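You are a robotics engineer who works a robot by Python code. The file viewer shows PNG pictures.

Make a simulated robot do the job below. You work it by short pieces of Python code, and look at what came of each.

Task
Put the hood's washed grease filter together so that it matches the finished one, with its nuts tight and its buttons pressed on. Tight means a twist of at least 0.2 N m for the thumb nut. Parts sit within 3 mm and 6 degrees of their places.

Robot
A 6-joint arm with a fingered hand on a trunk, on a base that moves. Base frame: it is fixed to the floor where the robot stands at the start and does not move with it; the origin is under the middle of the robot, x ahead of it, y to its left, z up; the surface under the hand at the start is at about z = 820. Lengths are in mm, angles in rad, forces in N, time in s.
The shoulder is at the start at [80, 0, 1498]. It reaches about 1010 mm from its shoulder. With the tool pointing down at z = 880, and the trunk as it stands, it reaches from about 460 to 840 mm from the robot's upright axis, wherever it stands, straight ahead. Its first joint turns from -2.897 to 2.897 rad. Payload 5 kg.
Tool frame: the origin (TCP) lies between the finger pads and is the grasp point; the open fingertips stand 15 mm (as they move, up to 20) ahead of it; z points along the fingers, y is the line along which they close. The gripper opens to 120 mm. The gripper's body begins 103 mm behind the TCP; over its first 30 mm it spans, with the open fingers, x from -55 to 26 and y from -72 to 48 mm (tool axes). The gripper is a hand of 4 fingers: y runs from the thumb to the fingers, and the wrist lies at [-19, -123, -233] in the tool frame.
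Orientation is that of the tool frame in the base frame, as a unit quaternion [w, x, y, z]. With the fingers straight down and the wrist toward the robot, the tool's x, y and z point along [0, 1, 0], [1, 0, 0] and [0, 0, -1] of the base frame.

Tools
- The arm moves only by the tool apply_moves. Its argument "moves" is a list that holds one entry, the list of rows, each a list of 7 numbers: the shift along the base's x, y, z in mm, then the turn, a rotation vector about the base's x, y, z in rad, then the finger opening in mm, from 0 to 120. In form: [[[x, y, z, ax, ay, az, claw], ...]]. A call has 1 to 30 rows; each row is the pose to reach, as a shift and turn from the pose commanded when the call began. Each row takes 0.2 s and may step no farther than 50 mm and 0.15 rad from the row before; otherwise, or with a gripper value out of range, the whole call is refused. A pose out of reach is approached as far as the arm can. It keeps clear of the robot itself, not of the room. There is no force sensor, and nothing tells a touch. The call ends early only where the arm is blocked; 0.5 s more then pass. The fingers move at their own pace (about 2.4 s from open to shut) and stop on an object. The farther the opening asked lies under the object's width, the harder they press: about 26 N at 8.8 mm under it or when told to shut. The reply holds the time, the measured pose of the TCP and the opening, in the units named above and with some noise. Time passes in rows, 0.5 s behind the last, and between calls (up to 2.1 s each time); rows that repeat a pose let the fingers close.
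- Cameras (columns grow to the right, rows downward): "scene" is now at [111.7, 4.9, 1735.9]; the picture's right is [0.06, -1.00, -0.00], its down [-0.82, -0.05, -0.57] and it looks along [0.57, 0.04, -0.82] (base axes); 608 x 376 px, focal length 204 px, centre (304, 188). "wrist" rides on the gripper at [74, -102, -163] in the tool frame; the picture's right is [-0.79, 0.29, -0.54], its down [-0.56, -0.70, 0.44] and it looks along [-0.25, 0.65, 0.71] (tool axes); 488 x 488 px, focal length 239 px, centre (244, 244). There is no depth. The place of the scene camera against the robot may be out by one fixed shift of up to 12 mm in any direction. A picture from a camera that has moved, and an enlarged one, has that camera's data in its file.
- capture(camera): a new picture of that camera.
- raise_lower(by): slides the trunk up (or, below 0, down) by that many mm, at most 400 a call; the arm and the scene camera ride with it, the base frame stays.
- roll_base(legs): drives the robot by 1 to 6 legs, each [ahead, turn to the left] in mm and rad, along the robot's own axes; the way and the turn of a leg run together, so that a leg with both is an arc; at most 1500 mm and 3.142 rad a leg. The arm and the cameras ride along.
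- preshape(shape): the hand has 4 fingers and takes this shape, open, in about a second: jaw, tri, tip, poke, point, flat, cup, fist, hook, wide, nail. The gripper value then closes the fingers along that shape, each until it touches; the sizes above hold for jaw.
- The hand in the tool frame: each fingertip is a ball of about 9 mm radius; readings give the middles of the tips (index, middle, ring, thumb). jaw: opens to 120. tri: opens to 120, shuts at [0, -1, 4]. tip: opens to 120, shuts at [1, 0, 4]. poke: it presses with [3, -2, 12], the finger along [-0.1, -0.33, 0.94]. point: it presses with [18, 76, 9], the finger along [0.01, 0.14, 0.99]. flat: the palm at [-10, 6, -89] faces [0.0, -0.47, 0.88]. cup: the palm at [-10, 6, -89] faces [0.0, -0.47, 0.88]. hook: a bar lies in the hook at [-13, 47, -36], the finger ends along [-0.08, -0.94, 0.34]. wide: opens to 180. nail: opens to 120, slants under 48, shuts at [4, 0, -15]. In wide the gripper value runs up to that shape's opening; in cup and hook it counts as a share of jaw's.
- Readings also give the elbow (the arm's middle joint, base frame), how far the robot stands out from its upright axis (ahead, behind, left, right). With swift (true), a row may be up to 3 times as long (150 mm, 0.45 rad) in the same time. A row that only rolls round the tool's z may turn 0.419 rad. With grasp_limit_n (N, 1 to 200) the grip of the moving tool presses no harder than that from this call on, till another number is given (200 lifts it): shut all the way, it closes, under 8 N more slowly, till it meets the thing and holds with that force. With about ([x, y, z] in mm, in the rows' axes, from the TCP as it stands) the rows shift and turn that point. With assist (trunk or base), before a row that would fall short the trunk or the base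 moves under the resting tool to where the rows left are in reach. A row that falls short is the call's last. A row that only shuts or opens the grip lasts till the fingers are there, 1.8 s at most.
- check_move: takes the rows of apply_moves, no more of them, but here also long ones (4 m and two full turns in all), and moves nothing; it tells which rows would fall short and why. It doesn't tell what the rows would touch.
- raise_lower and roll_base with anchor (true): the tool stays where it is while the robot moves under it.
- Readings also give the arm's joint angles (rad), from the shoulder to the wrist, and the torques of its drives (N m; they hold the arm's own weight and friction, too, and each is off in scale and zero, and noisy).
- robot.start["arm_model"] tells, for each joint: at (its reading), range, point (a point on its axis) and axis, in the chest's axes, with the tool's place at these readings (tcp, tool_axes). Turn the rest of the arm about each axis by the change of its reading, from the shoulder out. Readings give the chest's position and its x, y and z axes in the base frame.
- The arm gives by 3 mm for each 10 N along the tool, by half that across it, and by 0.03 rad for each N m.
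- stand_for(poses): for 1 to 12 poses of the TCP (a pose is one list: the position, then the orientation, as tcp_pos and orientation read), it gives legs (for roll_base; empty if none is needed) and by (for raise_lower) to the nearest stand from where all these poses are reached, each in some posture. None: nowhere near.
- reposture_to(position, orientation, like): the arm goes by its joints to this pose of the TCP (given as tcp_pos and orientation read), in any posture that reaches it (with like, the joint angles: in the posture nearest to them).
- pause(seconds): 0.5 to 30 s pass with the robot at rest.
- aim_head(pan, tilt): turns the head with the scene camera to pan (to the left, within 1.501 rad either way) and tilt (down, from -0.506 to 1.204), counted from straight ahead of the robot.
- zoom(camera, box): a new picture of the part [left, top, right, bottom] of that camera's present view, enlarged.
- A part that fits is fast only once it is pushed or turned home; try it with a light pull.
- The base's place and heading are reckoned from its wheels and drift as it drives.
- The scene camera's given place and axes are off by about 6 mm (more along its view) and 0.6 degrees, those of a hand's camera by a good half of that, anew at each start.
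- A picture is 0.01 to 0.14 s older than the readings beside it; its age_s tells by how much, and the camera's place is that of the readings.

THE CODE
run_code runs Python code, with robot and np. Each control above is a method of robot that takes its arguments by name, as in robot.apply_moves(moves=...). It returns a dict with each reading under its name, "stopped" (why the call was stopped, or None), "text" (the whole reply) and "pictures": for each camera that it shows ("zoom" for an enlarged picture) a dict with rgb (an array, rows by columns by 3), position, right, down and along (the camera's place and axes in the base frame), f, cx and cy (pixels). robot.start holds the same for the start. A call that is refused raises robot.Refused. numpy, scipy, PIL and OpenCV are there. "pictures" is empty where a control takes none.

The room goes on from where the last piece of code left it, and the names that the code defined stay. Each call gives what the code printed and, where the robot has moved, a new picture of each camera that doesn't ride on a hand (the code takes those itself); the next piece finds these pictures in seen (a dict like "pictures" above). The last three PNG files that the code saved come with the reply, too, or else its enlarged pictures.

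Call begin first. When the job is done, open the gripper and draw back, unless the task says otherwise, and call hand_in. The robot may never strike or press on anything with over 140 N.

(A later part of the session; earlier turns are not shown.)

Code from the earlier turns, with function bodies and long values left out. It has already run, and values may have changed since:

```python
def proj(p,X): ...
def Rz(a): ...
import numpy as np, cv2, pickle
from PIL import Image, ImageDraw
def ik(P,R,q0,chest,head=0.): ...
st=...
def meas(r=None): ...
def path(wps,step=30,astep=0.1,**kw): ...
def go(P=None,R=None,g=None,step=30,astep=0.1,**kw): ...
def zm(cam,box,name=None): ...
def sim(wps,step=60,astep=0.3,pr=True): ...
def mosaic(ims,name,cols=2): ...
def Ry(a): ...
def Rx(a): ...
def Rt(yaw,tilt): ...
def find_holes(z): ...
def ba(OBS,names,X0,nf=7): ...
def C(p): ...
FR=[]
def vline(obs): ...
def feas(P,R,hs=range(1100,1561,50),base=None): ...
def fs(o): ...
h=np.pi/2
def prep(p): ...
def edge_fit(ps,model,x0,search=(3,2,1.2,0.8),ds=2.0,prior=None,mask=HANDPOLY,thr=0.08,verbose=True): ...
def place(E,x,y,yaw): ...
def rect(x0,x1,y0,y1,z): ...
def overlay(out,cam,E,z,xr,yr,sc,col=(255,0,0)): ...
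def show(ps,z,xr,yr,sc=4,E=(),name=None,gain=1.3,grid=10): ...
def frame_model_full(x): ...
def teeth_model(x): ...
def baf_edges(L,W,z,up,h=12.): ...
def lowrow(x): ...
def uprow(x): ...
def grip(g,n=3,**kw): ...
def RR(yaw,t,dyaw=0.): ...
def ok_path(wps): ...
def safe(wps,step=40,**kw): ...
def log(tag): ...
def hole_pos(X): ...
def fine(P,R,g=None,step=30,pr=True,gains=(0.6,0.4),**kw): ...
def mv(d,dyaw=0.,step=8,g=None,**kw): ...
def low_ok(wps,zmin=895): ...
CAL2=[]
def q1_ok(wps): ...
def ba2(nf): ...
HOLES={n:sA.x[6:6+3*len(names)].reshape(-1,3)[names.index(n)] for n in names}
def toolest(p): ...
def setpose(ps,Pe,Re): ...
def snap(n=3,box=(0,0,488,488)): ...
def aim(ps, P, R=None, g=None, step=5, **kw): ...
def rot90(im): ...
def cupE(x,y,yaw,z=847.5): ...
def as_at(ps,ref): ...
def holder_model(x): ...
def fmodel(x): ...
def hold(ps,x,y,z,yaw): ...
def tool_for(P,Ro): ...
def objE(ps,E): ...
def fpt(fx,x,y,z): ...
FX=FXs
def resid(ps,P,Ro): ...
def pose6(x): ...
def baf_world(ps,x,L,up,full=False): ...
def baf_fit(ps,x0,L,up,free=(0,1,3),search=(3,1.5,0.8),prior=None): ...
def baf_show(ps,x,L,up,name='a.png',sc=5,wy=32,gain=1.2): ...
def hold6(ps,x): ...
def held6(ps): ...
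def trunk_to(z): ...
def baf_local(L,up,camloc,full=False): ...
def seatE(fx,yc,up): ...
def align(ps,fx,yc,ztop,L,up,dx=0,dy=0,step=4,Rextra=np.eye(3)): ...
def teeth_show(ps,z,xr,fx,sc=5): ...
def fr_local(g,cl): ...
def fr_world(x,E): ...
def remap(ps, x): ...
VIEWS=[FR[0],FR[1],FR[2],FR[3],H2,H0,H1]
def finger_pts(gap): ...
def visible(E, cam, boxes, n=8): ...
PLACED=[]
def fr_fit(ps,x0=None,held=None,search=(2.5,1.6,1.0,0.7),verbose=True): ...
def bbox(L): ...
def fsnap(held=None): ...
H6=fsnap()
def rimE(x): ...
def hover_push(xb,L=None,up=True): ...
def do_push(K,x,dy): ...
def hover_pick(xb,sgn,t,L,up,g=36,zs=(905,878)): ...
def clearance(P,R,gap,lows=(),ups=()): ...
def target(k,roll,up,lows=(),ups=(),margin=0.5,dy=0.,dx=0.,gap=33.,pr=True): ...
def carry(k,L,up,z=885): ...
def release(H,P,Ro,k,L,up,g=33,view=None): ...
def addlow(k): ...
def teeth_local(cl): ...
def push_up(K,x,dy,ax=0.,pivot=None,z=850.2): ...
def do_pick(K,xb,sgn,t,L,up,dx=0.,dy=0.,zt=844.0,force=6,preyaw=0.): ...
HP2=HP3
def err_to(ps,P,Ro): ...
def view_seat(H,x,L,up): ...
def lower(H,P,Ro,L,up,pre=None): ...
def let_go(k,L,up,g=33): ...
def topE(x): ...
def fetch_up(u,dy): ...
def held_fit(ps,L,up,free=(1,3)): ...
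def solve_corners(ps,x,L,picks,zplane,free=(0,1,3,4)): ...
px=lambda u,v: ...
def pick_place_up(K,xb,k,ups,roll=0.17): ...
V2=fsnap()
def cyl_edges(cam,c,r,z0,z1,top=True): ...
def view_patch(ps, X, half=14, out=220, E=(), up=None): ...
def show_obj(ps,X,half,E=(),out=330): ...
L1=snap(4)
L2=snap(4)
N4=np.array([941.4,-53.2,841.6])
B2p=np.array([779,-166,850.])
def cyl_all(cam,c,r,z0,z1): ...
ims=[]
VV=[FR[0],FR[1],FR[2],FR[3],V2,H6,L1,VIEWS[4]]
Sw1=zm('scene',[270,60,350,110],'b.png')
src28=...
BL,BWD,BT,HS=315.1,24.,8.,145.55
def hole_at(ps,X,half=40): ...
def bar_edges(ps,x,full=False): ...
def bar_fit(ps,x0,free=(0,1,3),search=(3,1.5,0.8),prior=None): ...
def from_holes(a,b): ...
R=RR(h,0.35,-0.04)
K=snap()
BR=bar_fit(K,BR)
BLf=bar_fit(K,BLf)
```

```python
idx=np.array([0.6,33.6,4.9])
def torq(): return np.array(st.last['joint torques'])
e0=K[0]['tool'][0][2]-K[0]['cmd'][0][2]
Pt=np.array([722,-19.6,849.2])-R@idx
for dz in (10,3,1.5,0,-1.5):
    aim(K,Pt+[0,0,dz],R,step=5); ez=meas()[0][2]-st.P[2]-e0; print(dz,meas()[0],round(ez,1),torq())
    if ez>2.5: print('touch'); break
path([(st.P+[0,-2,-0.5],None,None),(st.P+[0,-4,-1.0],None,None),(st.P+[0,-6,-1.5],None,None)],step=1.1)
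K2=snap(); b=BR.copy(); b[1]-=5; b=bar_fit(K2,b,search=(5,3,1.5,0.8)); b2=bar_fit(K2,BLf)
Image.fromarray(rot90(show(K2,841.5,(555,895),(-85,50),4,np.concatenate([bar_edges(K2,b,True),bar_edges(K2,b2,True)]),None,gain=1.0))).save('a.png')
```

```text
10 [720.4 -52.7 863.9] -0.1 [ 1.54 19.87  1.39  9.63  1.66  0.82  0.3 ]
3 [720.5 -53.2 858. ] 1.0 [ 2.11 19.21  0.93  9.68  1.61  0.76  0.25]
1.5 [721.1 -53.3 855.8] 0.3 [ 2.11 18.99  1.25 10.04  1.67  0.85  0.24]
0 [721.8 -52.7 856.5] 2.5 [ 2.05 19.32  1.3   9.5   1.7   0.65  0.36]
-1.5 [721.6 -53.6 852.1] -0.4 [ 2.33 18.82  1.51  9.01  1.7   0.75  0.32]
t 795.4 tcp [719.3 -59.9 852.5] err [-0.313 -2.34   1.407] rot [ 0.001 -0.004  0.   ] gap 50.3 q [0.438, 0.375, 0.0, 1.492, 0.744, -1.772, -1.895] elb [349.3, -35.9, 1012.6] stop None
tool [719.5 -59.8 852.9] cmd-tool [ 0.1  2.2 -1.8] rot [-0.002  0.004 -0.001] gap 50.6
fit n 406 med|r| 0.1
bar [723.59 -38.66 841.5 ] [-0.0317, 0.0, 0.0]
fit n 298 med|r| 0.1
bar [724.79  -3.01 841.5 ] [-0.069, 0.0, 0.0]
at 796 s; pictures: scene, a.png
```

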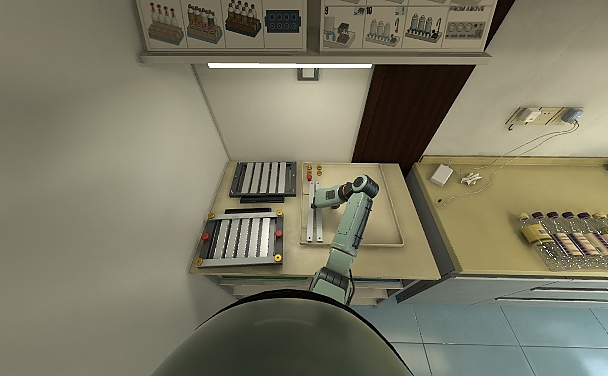

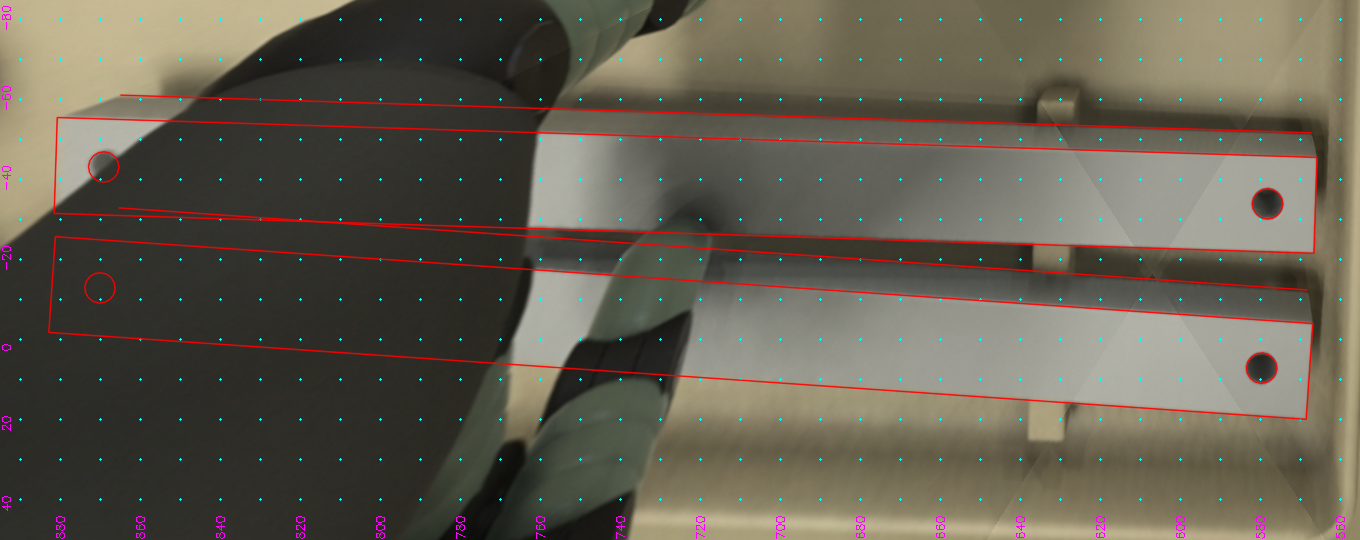

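```python
print(st.last['fingertips'])
def stage(K,b,b2,push=3.5):
    xg=722.
    er=b[1]+12+(xg-b[0])*b[3]; el=b2[1]-12+(xg-b2[0])*b2[3]; gap=el-er
    d=min(gap*0.43,8.4); zc=841.5+np.sqrt(8.6**2-d*d)
    Pt=np.array([xg,er+d,zc])-R@idx
    go(st.P+[0,0,3],quiet=True); aim(K,Pt+[0,0,3],R,step=4); aim(K,Pt+[0,0,-1],R,step=2)
    path([(st.P+[0,-push*k/3,-1.5*k/3],None,None) for k in (1,2,3)],quiet=True)
    print('gap was',round(gap,1),'index',st.last['fingertips'][0])
    K=snap(); b=b.copy(); b[1]-=push*0.7; b=bar_fit(K,b,search=(4,2,0.8)); b2=bar_fit(K,b2,search=(2,1.2,0.8)); return K,b,b2
K2,b,b2=stage(K2,b,b2)
K2,b,b2=stage(K2,b,b2)
Image.fromarray(rot90(show(K2,841.5,(555,895),(-85,50),4,np.concatenate([bar_edges(K2,b,True),bar_edges(K2,b2,True)]),None,gain=1.0))).save('a.png')
```

```text
[[-0.3, 35.1, 4.8], [-12.3, -3.4, -55.9], [-32.5, -7.9, -66.2], [0.2, -34.2, 3.6]]
gap was 11.8 index [0.3, 33.9, 3.9]
tool [721.3 -58.8 850.4] cmd-tool [-1.6  2.4 -1.5] rot [-0.003 -0.002 -0.001] gap 51.1
fit n 431 med|r| 0.11
bar [724.13 -42.14 841.5 ] [-0.04, 0.0, 0.0]
fit n 296 med|r| 0.11
bar [726.17  -2.33 841.5 ] [-0.0662, 0.0, 0.0]
gap was 16.0 index [-0.1, 34.9, 5.4]
tool [718.4 -58.7 848.3] cmd-tool [-0.5  0.9 -0.9] rot [-0.003 -0.001 -0.   ] gap 50.5
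fit n 431 med|r| 0.11
bar [723.37 -44.31 841.5 ] [-0.0423, 0.0, 0.0]
fit n 292 med|r| 0.11
bar [725.34  -1.06 841.5 ] [-0.0671, 0.0, 0.0]
at 803 s; pictures: scene, a.png
```

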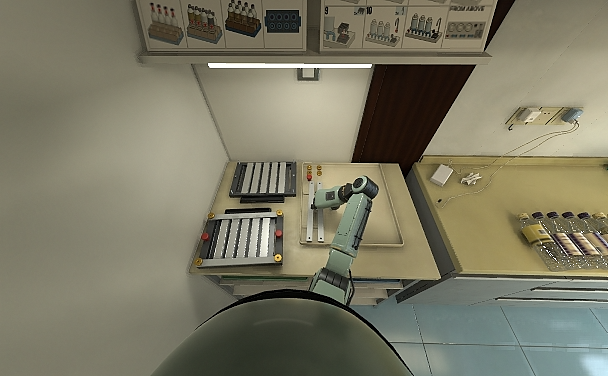

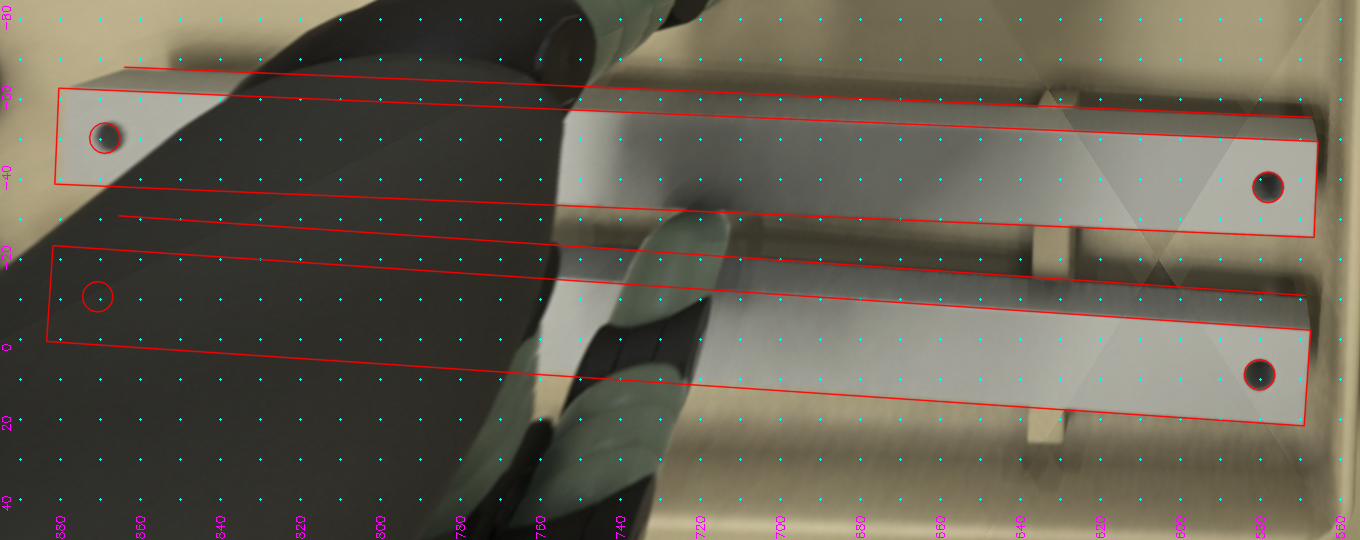

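```python
import inspect
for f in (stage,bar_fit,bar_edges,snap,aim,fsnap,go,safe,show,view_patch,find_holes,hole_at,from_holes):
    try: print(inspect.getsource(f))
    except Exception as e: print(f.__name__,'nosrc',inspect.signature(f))
print(st.P,st.g,b,b2)
ps=snap()
from PIL import Image
Image.fromarray(ps[0]['rgb']).resize((976,976)).save('w.png')
```

```text
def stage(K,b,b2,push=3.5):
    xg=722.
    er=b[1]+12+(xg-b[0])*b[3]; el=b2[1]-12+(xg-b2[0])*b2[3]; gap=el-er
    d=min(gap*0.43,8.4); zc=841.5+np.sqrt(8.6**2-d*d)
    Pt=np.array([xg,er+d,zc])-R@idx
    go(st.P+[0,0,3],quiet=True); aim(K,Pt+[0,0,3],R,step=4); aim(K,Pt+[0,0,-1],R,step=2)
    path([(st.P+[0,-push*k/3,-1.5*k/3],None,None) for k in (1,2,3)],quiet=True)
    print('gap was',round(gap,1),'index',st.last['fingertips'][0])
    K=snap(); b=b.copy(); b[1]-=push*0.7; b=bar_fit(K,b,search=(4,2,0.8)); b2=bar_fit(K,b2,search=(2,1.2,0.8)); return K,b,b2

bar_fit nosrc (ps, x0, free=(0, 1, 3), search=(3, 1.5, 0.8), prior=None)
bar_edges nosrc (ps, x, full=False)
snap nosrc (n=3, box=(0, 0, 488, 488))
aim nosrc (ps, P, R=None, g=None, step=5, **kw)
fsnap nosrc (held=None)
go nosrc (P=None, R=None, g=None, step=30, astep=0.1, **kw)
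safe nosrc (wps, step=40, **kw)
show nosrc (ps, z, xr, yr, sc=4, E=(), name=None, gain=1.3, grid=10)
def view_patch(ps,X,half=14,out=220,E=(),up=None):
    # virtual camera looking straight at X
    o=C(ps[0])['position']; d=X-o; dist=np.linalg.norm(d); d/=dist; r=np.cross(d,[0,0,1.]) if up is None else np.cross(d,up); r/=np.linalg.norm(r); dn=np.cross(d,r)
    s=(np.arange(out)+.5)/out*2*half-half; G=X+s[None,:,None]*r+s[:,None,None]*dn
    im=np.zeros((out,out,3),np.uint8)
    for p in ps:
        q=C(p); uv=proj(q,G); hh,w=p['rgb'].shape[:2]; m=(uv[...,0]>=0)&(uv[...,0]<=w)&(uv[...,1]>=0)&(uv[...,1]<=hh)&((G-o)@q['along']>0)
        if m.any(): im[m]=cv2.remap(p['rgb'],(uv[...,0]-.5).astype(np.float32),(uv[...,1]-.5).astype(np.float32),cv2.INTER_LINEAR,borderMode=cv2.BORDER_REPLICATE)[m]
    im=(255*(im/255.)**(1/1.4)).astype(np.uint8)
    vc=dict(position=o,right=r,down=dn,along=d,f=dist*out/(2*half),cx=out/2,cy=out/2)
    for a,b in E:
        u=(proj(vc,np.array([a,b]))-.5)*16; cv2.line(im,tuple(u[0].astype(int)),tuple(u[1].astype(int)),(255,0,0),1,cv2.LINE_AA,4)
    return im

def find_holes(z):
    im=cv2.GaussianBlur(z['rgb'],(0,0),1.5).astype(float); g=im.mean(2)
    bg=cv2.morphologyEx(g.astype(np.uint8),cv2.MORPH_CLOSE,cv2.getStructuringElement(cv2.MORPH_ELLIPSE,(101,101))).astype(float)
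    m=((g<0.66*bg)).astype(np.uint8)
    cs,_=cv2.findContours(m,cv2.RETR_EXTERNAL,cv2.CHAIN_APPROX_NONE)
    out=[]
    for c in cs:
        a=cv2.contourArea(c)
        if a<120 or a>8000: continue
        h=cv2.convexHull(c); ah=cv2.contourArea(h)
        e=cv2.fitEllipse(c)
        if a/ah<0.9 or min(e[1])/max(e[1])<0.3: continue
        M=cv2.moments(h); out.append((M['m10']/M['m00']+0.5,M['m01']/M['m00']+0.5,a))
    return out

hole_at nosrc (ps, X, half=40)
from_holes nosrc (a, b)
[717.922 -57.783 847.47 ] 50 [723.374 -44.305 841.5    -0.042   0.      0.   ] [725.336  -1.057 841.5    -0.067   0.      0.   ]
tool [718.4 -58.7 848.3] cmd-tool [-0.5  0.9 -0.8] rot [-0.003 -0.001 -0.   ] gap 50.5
at 804 s; pictures: scene, w.png
```

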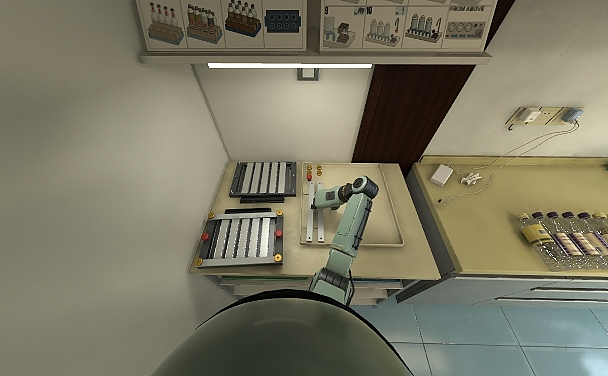

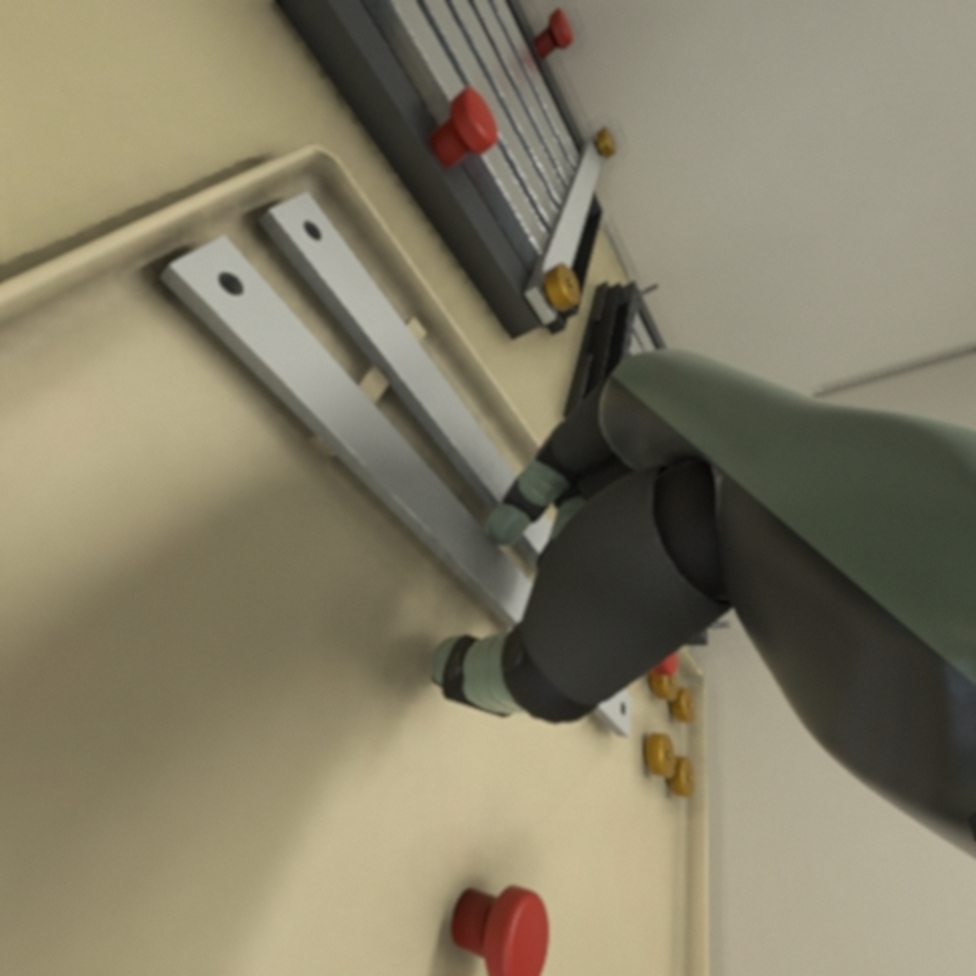

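```python
print(np.round(Rt(0,0.1),3)); print(np.round(R,3)); print(idx)
K2,b,b2=stage(K2,b,b2,push=3.5)
print(b,b2)
xg=722.; print('gap',(b2[1]-12+(xg-b2[0])*b2[3])-(b[1]+12+(xg-b[0])*b[3]))
E=bar_edges(K2,b,True)+bar_edges(K2,b2,True) if isinstance(bar_edges(K2,b,True),list) else ()
try:
    show(K2,841.5,(550,900),(-90,60),sc=3,E=E,name='a.png')
except Exception as e: print(e)
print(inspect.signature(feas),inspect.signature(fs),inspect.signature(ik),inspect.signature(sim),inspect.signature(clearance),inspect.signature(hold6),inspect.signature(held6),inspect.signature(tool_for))
```

```text
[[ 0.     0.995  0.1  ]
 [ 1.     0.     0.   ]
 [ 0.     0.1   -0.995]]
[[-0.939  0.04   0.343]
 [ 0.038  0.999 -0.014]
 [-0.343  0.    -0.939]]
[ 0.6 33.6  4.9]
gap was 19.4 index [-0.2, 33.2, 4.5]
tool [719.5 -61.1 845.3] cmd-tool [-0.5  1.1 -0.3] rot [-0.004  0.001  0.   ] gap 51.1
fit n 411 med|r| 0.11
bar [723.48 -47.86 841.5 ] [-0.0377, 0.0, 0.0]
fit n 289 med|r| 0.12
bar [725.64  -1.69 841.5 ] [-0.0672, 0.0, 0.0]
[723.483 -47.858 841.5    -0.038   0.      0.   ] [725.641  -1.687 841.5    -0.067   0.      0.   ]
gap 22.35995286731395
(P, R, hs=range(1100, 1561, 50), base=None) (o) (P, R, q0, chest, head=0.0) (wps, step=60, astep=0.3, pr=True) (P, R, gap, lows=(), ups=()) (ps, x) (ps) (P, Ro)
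at 807 s; pictures: scene, a.png
```

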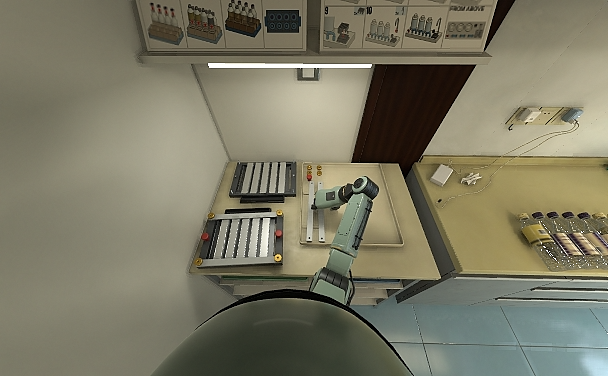

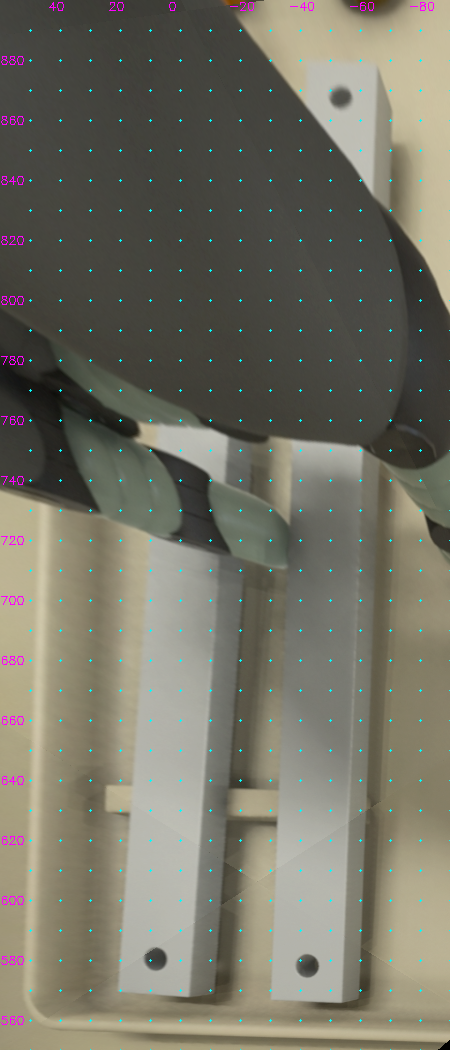

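```python
go(st.P+[0,1.5,1],quiet=True); go(st.P+[0,0,45],step=15)
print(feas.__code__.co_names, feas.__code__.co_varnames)
for nm,P,Rr in [('pick+90',(723,-48,842),Rt(h-0.04,0.045)),('pick-90',(723,-48,842),Rt(-h-0.04,0.045)),('pick2+90',(725,-2,842),Rt(h-0.06,0.045)),('pick2-90',(725,-2,842),Rt(-h-0.06,0.045)),
   ('near',(813,226,860),Rt(0,0.045)),('far',(1008,227,858),Rt(0,0.045)),('far hi',(1008,227,900),Rt(0,0.045))]:
    print(nm, fs(feas(np.array(P,float),Rr)))
ps=snap(); Image.fromarray(ps[0]['rgb']).save('w.png')
```

```text
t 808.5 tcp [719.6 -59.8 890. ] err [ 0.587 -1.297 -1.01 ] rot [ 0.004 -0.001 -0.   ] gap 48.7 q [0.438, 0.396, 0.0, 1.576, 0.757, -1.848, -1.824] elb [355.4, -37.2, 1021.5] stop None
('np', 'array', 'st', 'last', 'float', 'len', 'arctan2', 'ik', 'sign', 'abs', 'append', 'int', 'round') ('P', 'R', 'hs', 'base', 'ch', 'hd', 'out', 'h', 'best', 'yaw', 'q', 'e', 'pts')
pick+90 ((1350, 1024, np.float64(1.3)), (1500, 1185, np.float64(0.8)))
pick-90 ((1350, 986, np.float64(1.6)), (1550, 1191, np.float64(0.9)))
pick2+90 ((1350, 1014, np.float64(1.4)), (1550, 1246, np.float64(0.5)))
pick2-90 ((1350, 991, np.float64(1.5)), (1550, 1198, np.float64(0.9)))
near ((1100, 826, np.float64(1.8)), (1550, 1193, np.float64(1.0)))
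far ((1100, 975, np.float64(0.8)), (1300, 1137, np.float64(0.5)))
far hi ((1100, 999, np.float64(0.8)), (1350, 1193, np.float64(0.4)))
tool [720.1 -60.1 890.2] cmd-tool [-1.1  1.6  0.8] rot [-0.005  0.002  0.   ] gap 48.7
at 809 s; pictures: scene, w.png
```

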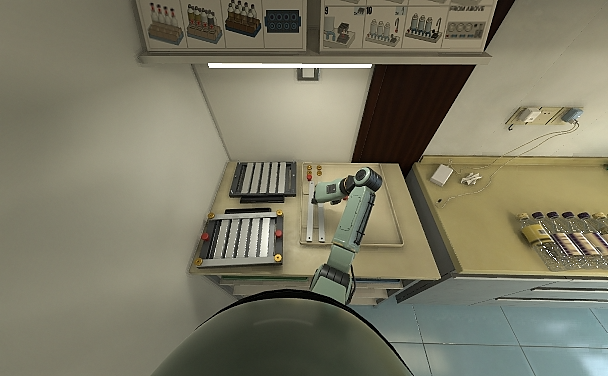

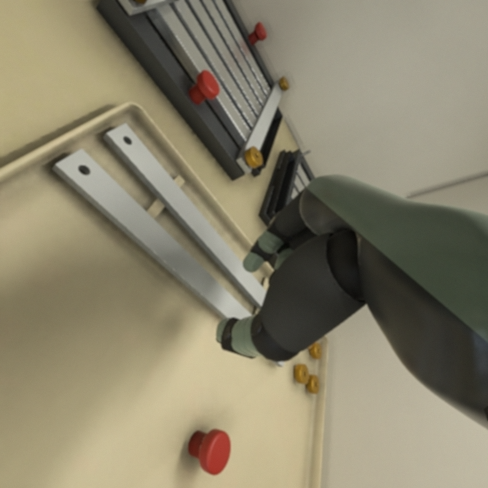

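```python
go(st.P+[0,0,40],step=25,quiet=True)
r=trunk_to(1420)
Rp=Rt(h-0.038,0.03)
safe([(np.array([723,-48,930.]),Rp,None)])
r=robot.preshape(shape='tri'); print(r['fingertips'], r.get('opening'), list(r.keys()))
st.g=120
for g in (60,36,24):
    grip(g); print(g, st.last['fingertips'])
ps=snap(); Image.fromarray(ps[0]['rgb']).resize((976,976)).save('w.png')
```

```text
chest [101.2, 41.3, 1418.6] None
[[9.7, 65.5, 4.5], [-11.8, 64.7, 5.0], [-32.5, -7.9, -66.2], [-0.6, -68.6, 1.8]] None ['stopped', 'text', 'time', 'tcp_pos', 'orientation', 'finger_gap', 'shape', 'fingertips', 'joint angles', 'joint torques', 'elbow', 'trunk travel left (down, up)', 'robot x, y, heading', 'stands out', 'chest position', 'chest axes', 'head pan, tilt', 'pictures']
gap 60.8 tips [11.2, 38.9, 5.8] [-0.2, -41.1, 3.7] tcp [724.1, -48.3, 930.7]
60 [[11.2, 38.9, 5.8], [-12.2, 39.6, 4.8], [-33.3, -7.6, -65.3], [-0.2, -41.1, 3.7]]
gap 35.8 tips [11.4, 26.6, 4.5] [0.5, -28.6, 4.6] tcp [724.1, -48.3, 930.7]
36 [[11.4, 26.6, 4.5], [-10.7, 27.0, 4.1], [-33.5, -8.1, -66.1], [0.5, -28.6, 4.6]]
gap 25.3 tips [11.0, 20.9, 5.0] [-0.1, -21.7, 3.0] tcp [724.1, -48.3, 930.7]
24 [[11.0, 20.9, 5.0], [-11.3, 22.0, 3.6], [-33.2, -8.0, -65.3], [-0.1, -21.7, 3.0]]
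tool [723.9 -48.6 931. ] cmd-tool [-0.9  0.6 -1. ] rot [ 0.004 -0.002 -0.   ] gap 25.6
at 818 s; pictures: scene, w.png
```

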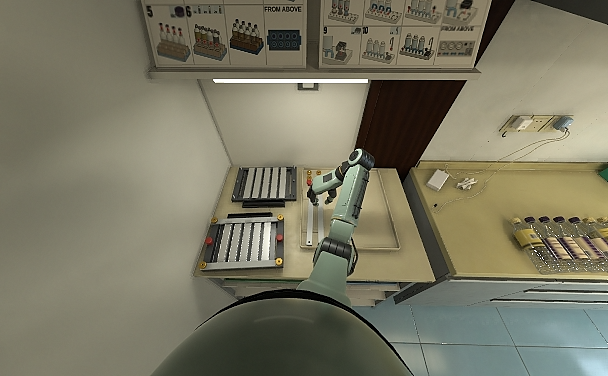

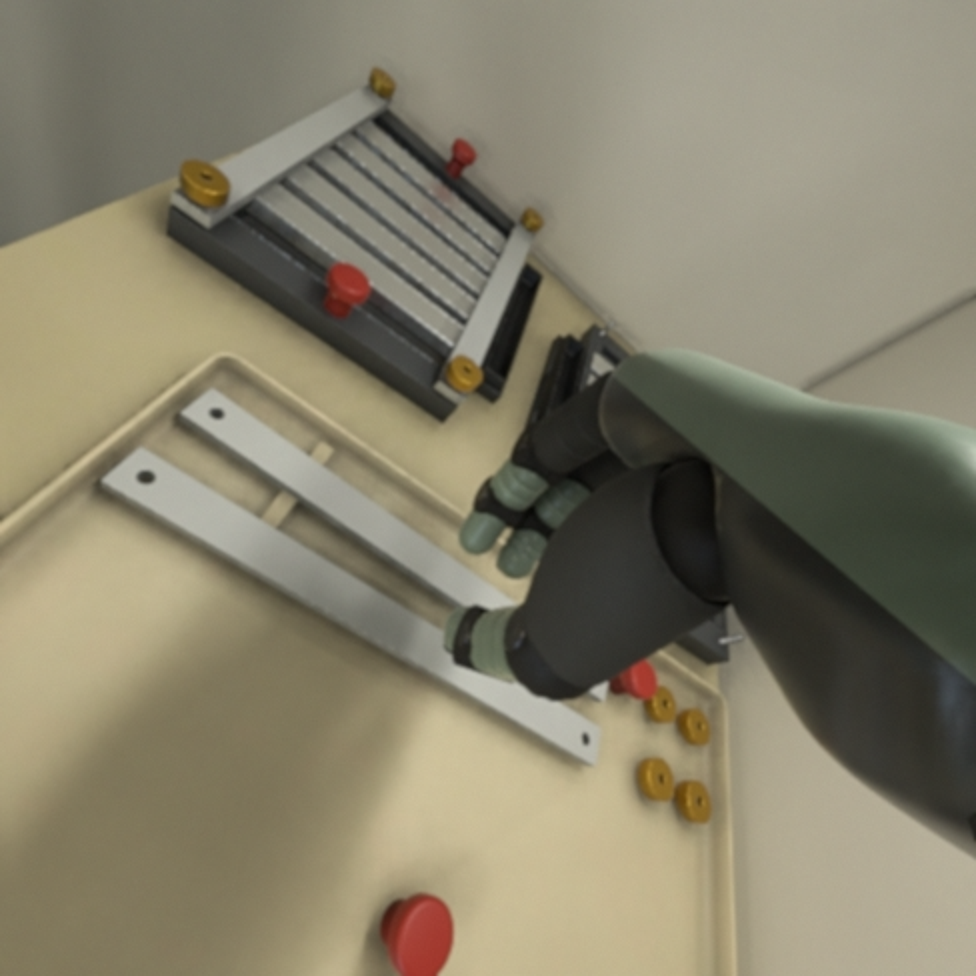

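```python
grip(29)
b=bar_fit(ps,b,search=(4,2,0.8)); b2=bar_fit(ps,b2,search=(4,2,0.8))
Rp=Rt(h+b[3],0.03)
aim(ps,np.array([b[0],b[1]-0.7,862]),Rp,step=15)
K=snap(); b=bar_fit(K,b,search=(4,2,0.8)); b2=bar_fit(K,b2,search=(4,2,0.8))
print(K[0]['tool'])
def tips_avg(n=5):
    L=[]
    for i in range(n):
        r=robot.capture(camera='wrist')
        if 'fingertips' in r: L.append(r['fingertips'])
    return np.mean(L,0) if L else None
print(tips_avg(3))
show(K,841.5,(550,900),(-90,60),sc=3,E=bar_edges(K,b,True),name='a.png')
```

```text
gap 29.8 tips [10.5, 23.9, 4.9] [0.6, -25.2, 2.9] tcp [724.1, -48.3, 930.7]
fit n 619 med|r| 0.08
bar [723.54 -47.96 841.5 ] [-0.0375, 0.0, 0.0]
fit n 440 med|r| 0.08
bar [725.61  -1.82 841.5 ] [-0.0688, 0.0, 0.0]
tool [724.6 -48.3 861.9] cmd-tool [-1.9  0.3 -0.9] rot [ 0.008 -0.003 -0.001] gap 29.8
fit n 504 med|r| 0.1
bar [724.08 -47.38 841.5 ] [-0.0359, 0.0, 0.0]
fit n 374 med|r| 0.1
bar [726.04  -1.22 841.5 ] [-0.0671, 0.0, 0.0]
(array([724.566, -48.274, 861.869]), array([[-0.999,  0.037,  0.029],
       [ 0.037,  0.999, -0.004],
       [-0.029, -0.003, -1.   ]]))
None
at 821 s; pictures: scene, a.png
```

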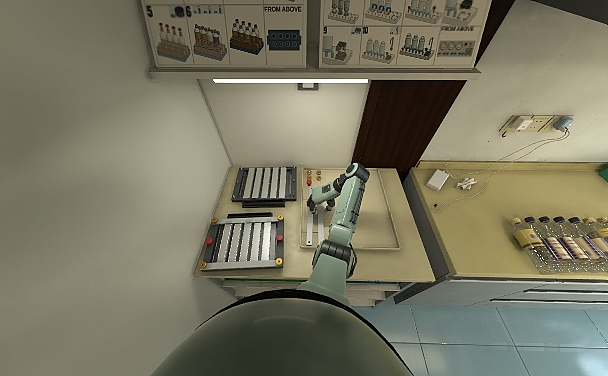

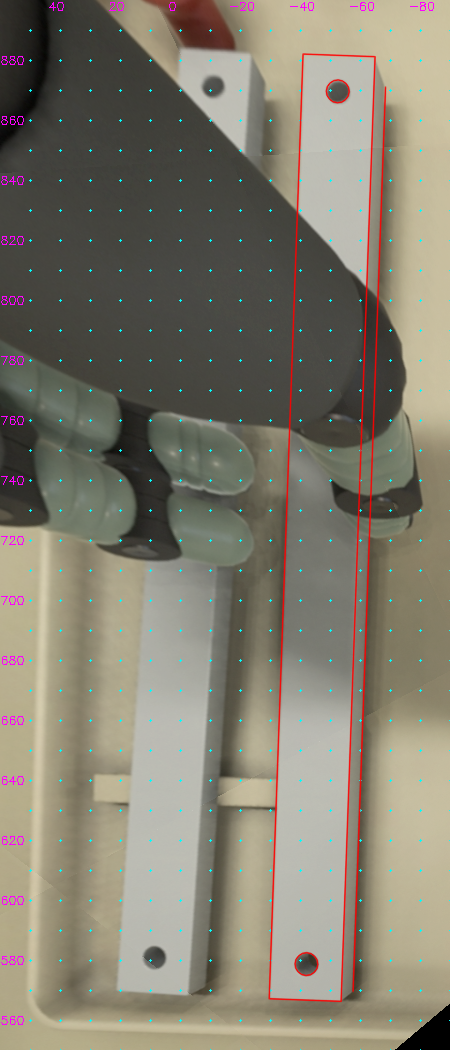

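```python
Rp=Rt(h+b[3],0.03)
aim(K,np.array([b[0],b[1]-1.0,850]),Rp,step=6)
aim(K,np.array([b[0],b[1]-1.0,842.7]),Rp,step=3)
K3=snap(); bb=bar_fit(K3,b,search=(3,1.5,0.8)); bb2=bar_fit(K3,b2,search=(3,1.5,0.8))
print(K3[0]['tool'][0], st.last['fingertips'], st.last['joint torques'])
Image.fromarray(K3[0]['rgb']).resize((976,976)).save('w.png')
```

```text
tool [724.3 -49.7 844.4] cmd-tool [-2.1  1.6 -2.5] rot [-0.001 -0.002  0.001] gap 29.6
fit n 514 med|r| 0.11
bar [724.44 -47.89 841.5 ] [-0.0374, 0.0, 0.0]
fit n 232 med|r| 0.04
bar [726.08  -1.7  841.5 ] [-0.0498, 0.0, 0.0]
[724.343 -49.691 844.38 ] [[10.5, 23.9, 4.9], [-10.3, 22.9, 4.8], [-33.2, -8.0, -65.3], [0.6, -25.2, 2.9]] [0.53, 19.29, 1.15, 7.53, 1.16, 0.28, 0.28]
at 824 s; pictures: scene, w.png
```

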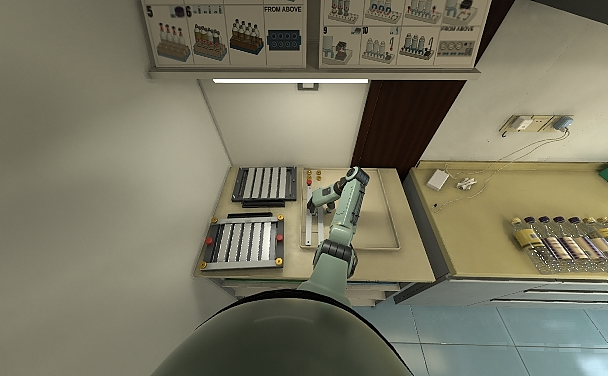

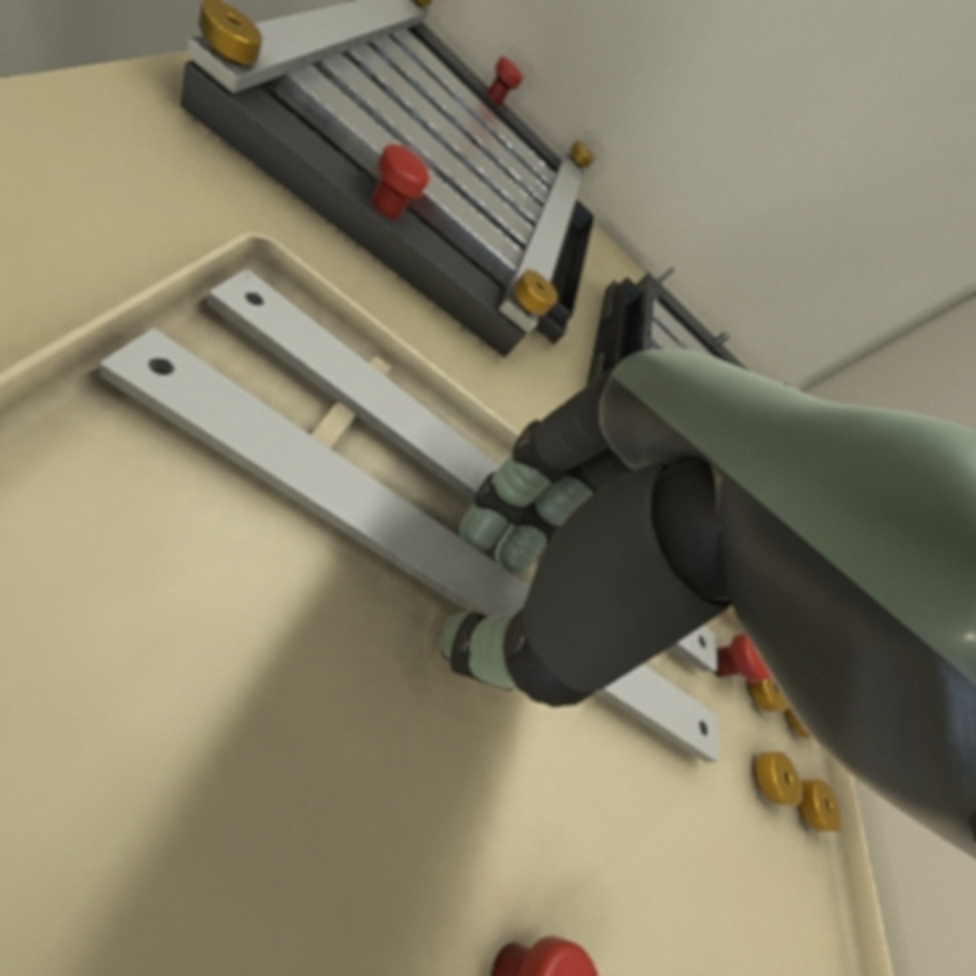

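```python
grip(25.5,grasp_limit_n=3)
go(st.P+[0,0.5,0],quiet=True)
K3=snap(); bb=bar_fit(K3,bb,search=(3,1.5,0.8)); bb2=bar_fit(K3,b2,search=(4,2,0.8))
bz=bar_fit(K3,bb,free=(0,1,2,3),search=(1.5,0.8))
print(K3[0]['tool'][0], st.last['fingertips'], st.last['joint torques'])
show(K3,841.5,(550,920),(-90,60),sc=3,E=bar_edges(K3,bb,True)+bar_edges(K3,bb2,True),name='a.png')
```

```text
gap 25.9 tips [11.1, 21.2, 4.8] [0.8, -20.4, 3.4] tcp [724.1, -47.7, 842.8]
tool [723.9 -47.5 843.1] cmd-tool [-1.7 -0.1 -1.2] rot [ 0.001 -0.004 -0.   ] gap 25.5
fit n 517 med|r| 0.11
bar [724.23 -46.96 841.5 ] [-0.0373, 0.0, 0.0]
fit n 236 med|r| 0.04
bar [725.95  -0.74 841.5 ] [-0.0492, 0.0, 0.0]
fit n 516 med|r| 0.1
bar [723.99 -46.54 840.76] [-0.0375, 0.0, 0.0]
[723.893 -47.486 843.072] [[11.3, 21.6, 3.7], [-11.8, 21.5, 4.3], [-32.5, -8.1, -67.3], [0.1, -20.6, 3.1]] [2.33, 21.63, 1.6, 8.94, 1.16, 0.19, 0.26]
at 827 s; pictures: scene, a.png
```

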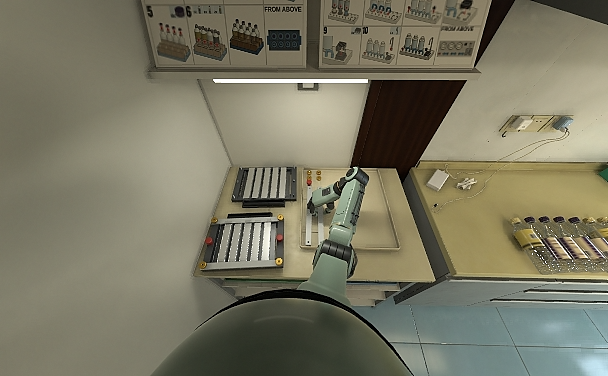

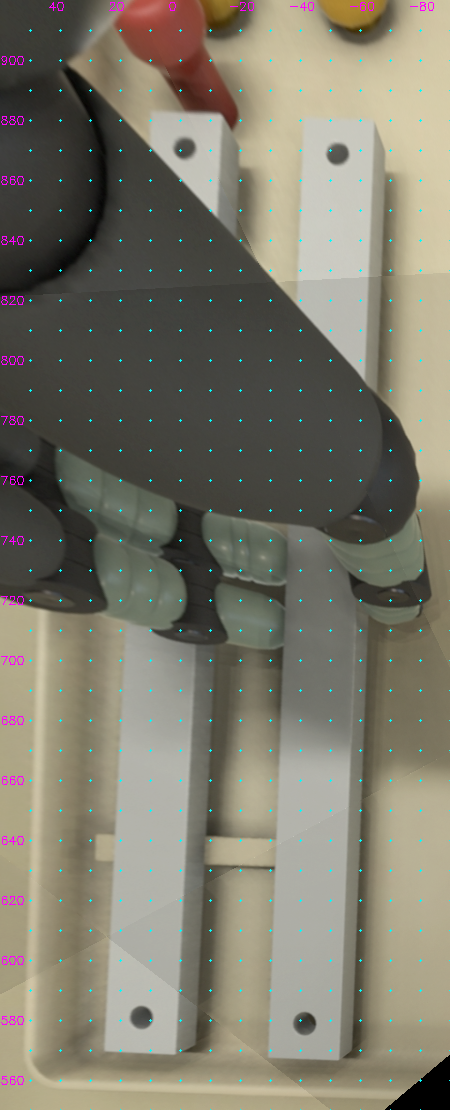

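```python
go(st.P+[0,0.3,-1.0],quiet=True)
grip(0,grasp_limit_n=12)
print(st.last['fingertips'])
go(st.P+[0,0,12],step=4)
K4=snap()
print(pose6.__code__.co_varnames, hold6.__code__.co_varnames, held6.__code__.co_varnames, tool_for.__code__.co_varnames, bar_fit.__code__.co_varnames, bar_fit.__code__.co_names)
x=bb.copy(); x[2]=841.0+ (K4[0]['tool'][0][2]-842.1)
x=bar_fit(K4,x,free=(0,1,2,3,4,5),search=(4,2,0.8))
print(x, K4[0]['tool'][0])
show(K4,x[2],(550,920),(-90,60),sc=3,E=bar_edges(K4,x,True),name='a.png')
```

```text
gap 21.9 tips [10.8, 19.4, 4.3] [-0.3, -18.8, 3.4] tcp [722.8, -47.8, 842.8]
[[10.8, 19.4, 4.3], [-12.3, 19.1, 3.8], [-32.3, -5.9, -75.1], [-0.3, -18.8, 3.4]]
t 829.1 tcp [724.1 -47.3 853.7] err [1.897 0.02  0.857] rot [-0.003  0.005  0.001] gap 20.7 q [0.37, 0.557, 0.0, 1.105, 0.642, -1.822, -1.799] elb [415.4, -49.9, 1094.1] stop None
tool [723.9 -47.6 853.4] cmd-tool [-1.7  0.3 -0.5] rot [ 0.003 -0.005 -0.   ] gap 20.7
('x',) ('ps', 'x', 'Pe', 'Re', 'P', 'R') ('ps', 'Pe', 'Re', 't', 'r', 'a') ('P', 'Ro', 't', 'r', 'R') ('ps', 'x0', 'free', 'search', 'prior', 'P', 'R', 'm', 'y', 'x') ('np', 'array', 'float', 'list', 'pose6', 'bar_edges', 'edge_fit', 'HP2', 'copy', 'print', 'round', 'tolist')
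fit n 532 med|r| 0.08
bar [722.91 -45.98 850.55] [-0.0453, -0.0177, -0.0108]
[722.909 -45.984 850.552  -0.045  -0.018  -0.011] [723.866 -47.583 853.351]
at 830 s; pictures: scene, a.png
```

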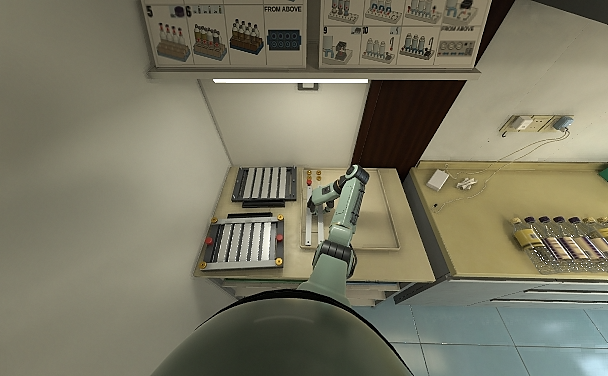

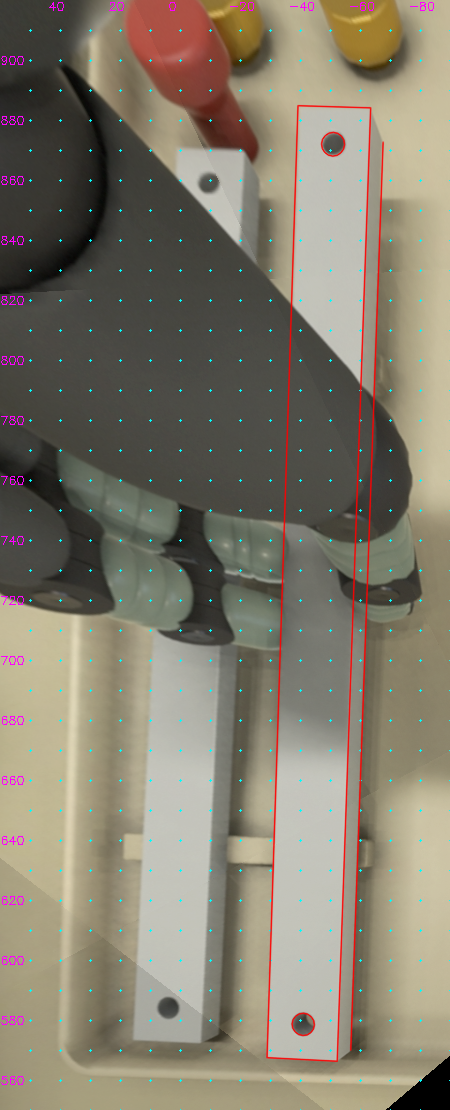

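```python
hold6(K4,x)
go(st.P+[0,0,85],step=20,quiet=True)
K4=snap(); x0=held6(K4); print('pred',x0)
x=bar_fit(K4,x0,free=(0,1,2,3,4,5),search=(3,1.5,0.8)); hold6(K4,x)
print(pose6(x))
Pn=fpt(FX,-97.6,0,930)
print(Pn)
wps=[(np.array([760,60,945.]),Rt(0.9,0.03),None),(np.array([Pn[0],Pn[1],935.]),Rt(0.007,0.03),None)]
sim(wps)
show(K4,x[2],(550,920),(-90,60),sc=2,E=bar_edges(K4,x,True),name='a.png')
```

```text
tool [722.6 -49.1 937.9] cmd-tool [-0.4  1.8 -0.1] rot [ 0.003 -0.004  0.001] gap 20.7
pred [721.673 -47.507 935.124  -0.046  -0.019  -0.011]
fit n 514 med|r| 0.07
bar [721.85 -47.55 935.09] [-0.0464, -0.0172, -0.0179]
(array([721.849, -47.548, 935.091]), array([[ 0.999,  0.047, -0.016],
       [-0.046,  0.999,  0.019],
       [ 0.017, -0.018,  1.   ]]))
[813.002 225.702 930.   ]
[735. -12. 940.] [ 0.32  0.51  0.    1.44  0.7  -1.89 -1.41] 0.0 elb [ 403.  -32. 1082.] wr [ 716. -137. 1172.]
[747.  24. 943.] [ 0.26  0.45  0.    1.54  0.66 -1.77 -1.17] 0.0 elb [ 388.  -12. 1069.] wr [ 703.  -95. 1174.]
[760.  60. 945.] [ 0.18  0.4   0.    1.63  0.56 -1.64 -0.93] 0.0 elb [ 375.    8. 1059.] wr [ 692.  -48. 1176.]
[778. 115. 942.] [ 0.03  0.36  0.    1.69  0.36 -1.48 -0.56] 0.0 elb [ 361.   37. 1050.] wr [ 680.   30. 1172.]
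[795. 170. 938.] [-0.15  0.36  0.    1.68  0.09 -1.37 -0.15] 0.0 elb [ 359.   68. 1051.] wr [ 677.  115. 1168.]
[813. 226. 935.] [-0.31  0.42  0.    1.57 -0.2  -1.34  0.29] 0.0 elb [ 373.  104. 1062.] wr [ 683.  205. 1164.]
at 832 s; pictures: scene, a.png
```

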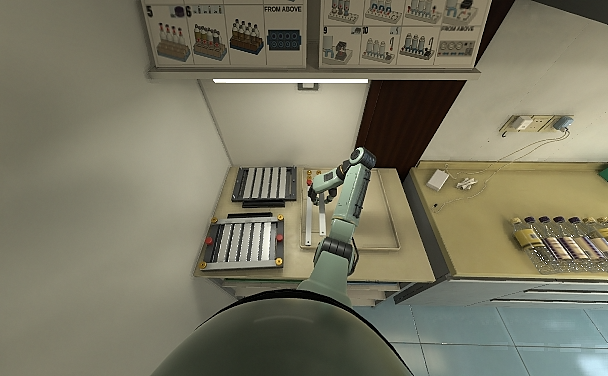

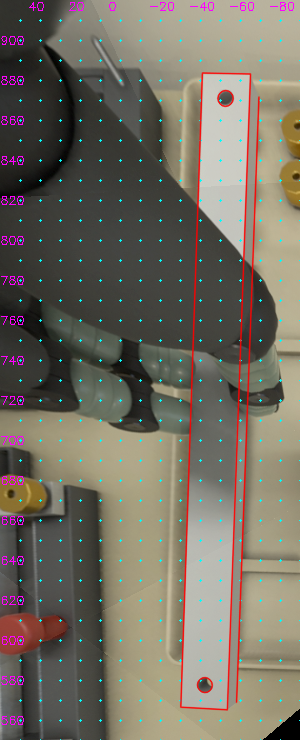

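```python
safe(wps,step=30)
def bar_target(side,ztop,pitch=0.,roll=0.):
    return fpt(FX,side*97.6,0,ztop), Rz(FX[2]-h)@Ry(pitch)@Rx(roll)
print(FX)
Pb,Rb=bar_target(-1,900)
Pt,Rt_=tool_for(Pb,Rb); print(Pt,np.round(Rt_,3))
go(Pt,Rt_,step=12)
K=snap(); x=bar_fit(K,held6(K),free=(0,1,2,3,4,5),search=(3,1.5,0.8)); hold6(K,x)
Image.fromarray(K[0]['rgb']).resize((976,976)).save('w.png')
mosaic_=np.hstack([view_patch(K,fpt(FX,-97.6,s*145.55,875),half=40,out=480) for s in (1,-1)])
Image.fromarray(mosaic_).save('a.png')
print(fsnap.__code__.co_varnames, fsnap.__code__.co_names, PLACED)
```

```text
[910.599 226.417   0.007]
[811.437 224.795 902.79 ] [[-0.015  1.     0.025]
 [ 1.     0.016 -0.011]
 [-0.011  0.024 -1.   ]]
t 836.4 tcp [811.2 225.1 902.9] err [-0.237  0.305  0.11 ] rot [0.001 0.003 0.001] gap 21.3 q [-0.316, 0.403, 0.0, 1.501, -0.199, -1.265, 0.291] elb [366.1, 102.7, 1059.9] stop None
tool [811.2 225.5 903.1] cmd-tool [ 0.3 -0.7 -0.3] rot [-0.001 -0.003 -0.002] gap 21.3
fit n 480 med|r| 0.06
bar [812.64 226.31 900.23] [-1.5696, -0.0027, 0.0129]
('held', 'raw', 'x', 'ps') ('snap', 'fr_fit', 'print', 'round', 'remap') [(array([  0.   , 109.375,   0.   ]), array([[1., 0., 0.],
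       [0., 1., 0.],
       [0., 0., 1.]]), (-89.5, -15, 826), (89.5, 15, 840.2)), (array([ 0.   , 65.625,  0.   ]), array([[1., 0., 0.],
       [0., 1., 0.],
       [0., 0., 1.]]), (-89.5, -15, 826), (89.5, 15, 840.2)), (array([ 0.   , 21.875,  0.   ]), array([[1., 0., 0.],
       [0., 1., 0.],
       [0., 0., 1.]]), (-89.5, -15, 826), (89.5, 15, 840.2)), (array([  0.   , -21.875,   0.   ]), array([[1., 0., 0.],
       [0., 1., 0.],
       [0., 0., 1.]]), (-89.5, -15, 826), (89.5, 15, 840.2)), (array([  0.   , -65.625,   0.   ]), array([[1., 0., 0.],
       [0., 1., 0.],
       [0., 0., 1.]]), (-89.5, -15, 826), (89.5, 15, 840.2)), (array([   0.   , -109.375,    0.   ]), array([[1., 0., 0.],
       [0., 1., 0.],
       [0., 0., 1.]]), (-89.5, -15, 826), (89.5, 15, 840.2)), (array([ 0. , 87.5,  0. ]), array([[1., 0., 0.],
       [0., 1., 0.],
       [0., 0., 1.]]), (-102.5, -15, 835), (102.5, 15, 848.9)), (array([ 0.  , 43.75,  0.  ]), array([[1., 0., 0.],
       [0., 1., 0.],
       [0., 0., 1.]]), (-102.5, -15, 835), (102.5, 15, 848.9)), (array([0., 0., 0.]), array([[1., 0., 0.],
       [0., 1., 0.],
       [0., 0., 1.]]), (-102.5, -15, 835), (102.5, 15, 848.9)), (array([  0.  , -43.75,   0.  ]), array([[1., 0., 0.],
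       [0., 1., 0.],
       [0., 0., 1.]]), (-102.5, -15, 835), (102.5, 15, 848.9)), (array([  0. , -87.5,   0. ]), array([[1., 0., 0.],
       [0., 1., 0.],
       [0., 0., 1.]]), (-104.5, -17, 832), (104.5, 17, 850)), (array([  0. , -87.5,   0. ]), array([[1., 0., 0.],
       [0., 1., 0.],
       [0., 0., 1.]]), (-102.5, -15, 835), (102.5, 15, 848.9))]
at 837 s; pictures: scene, w.png, a.png
```

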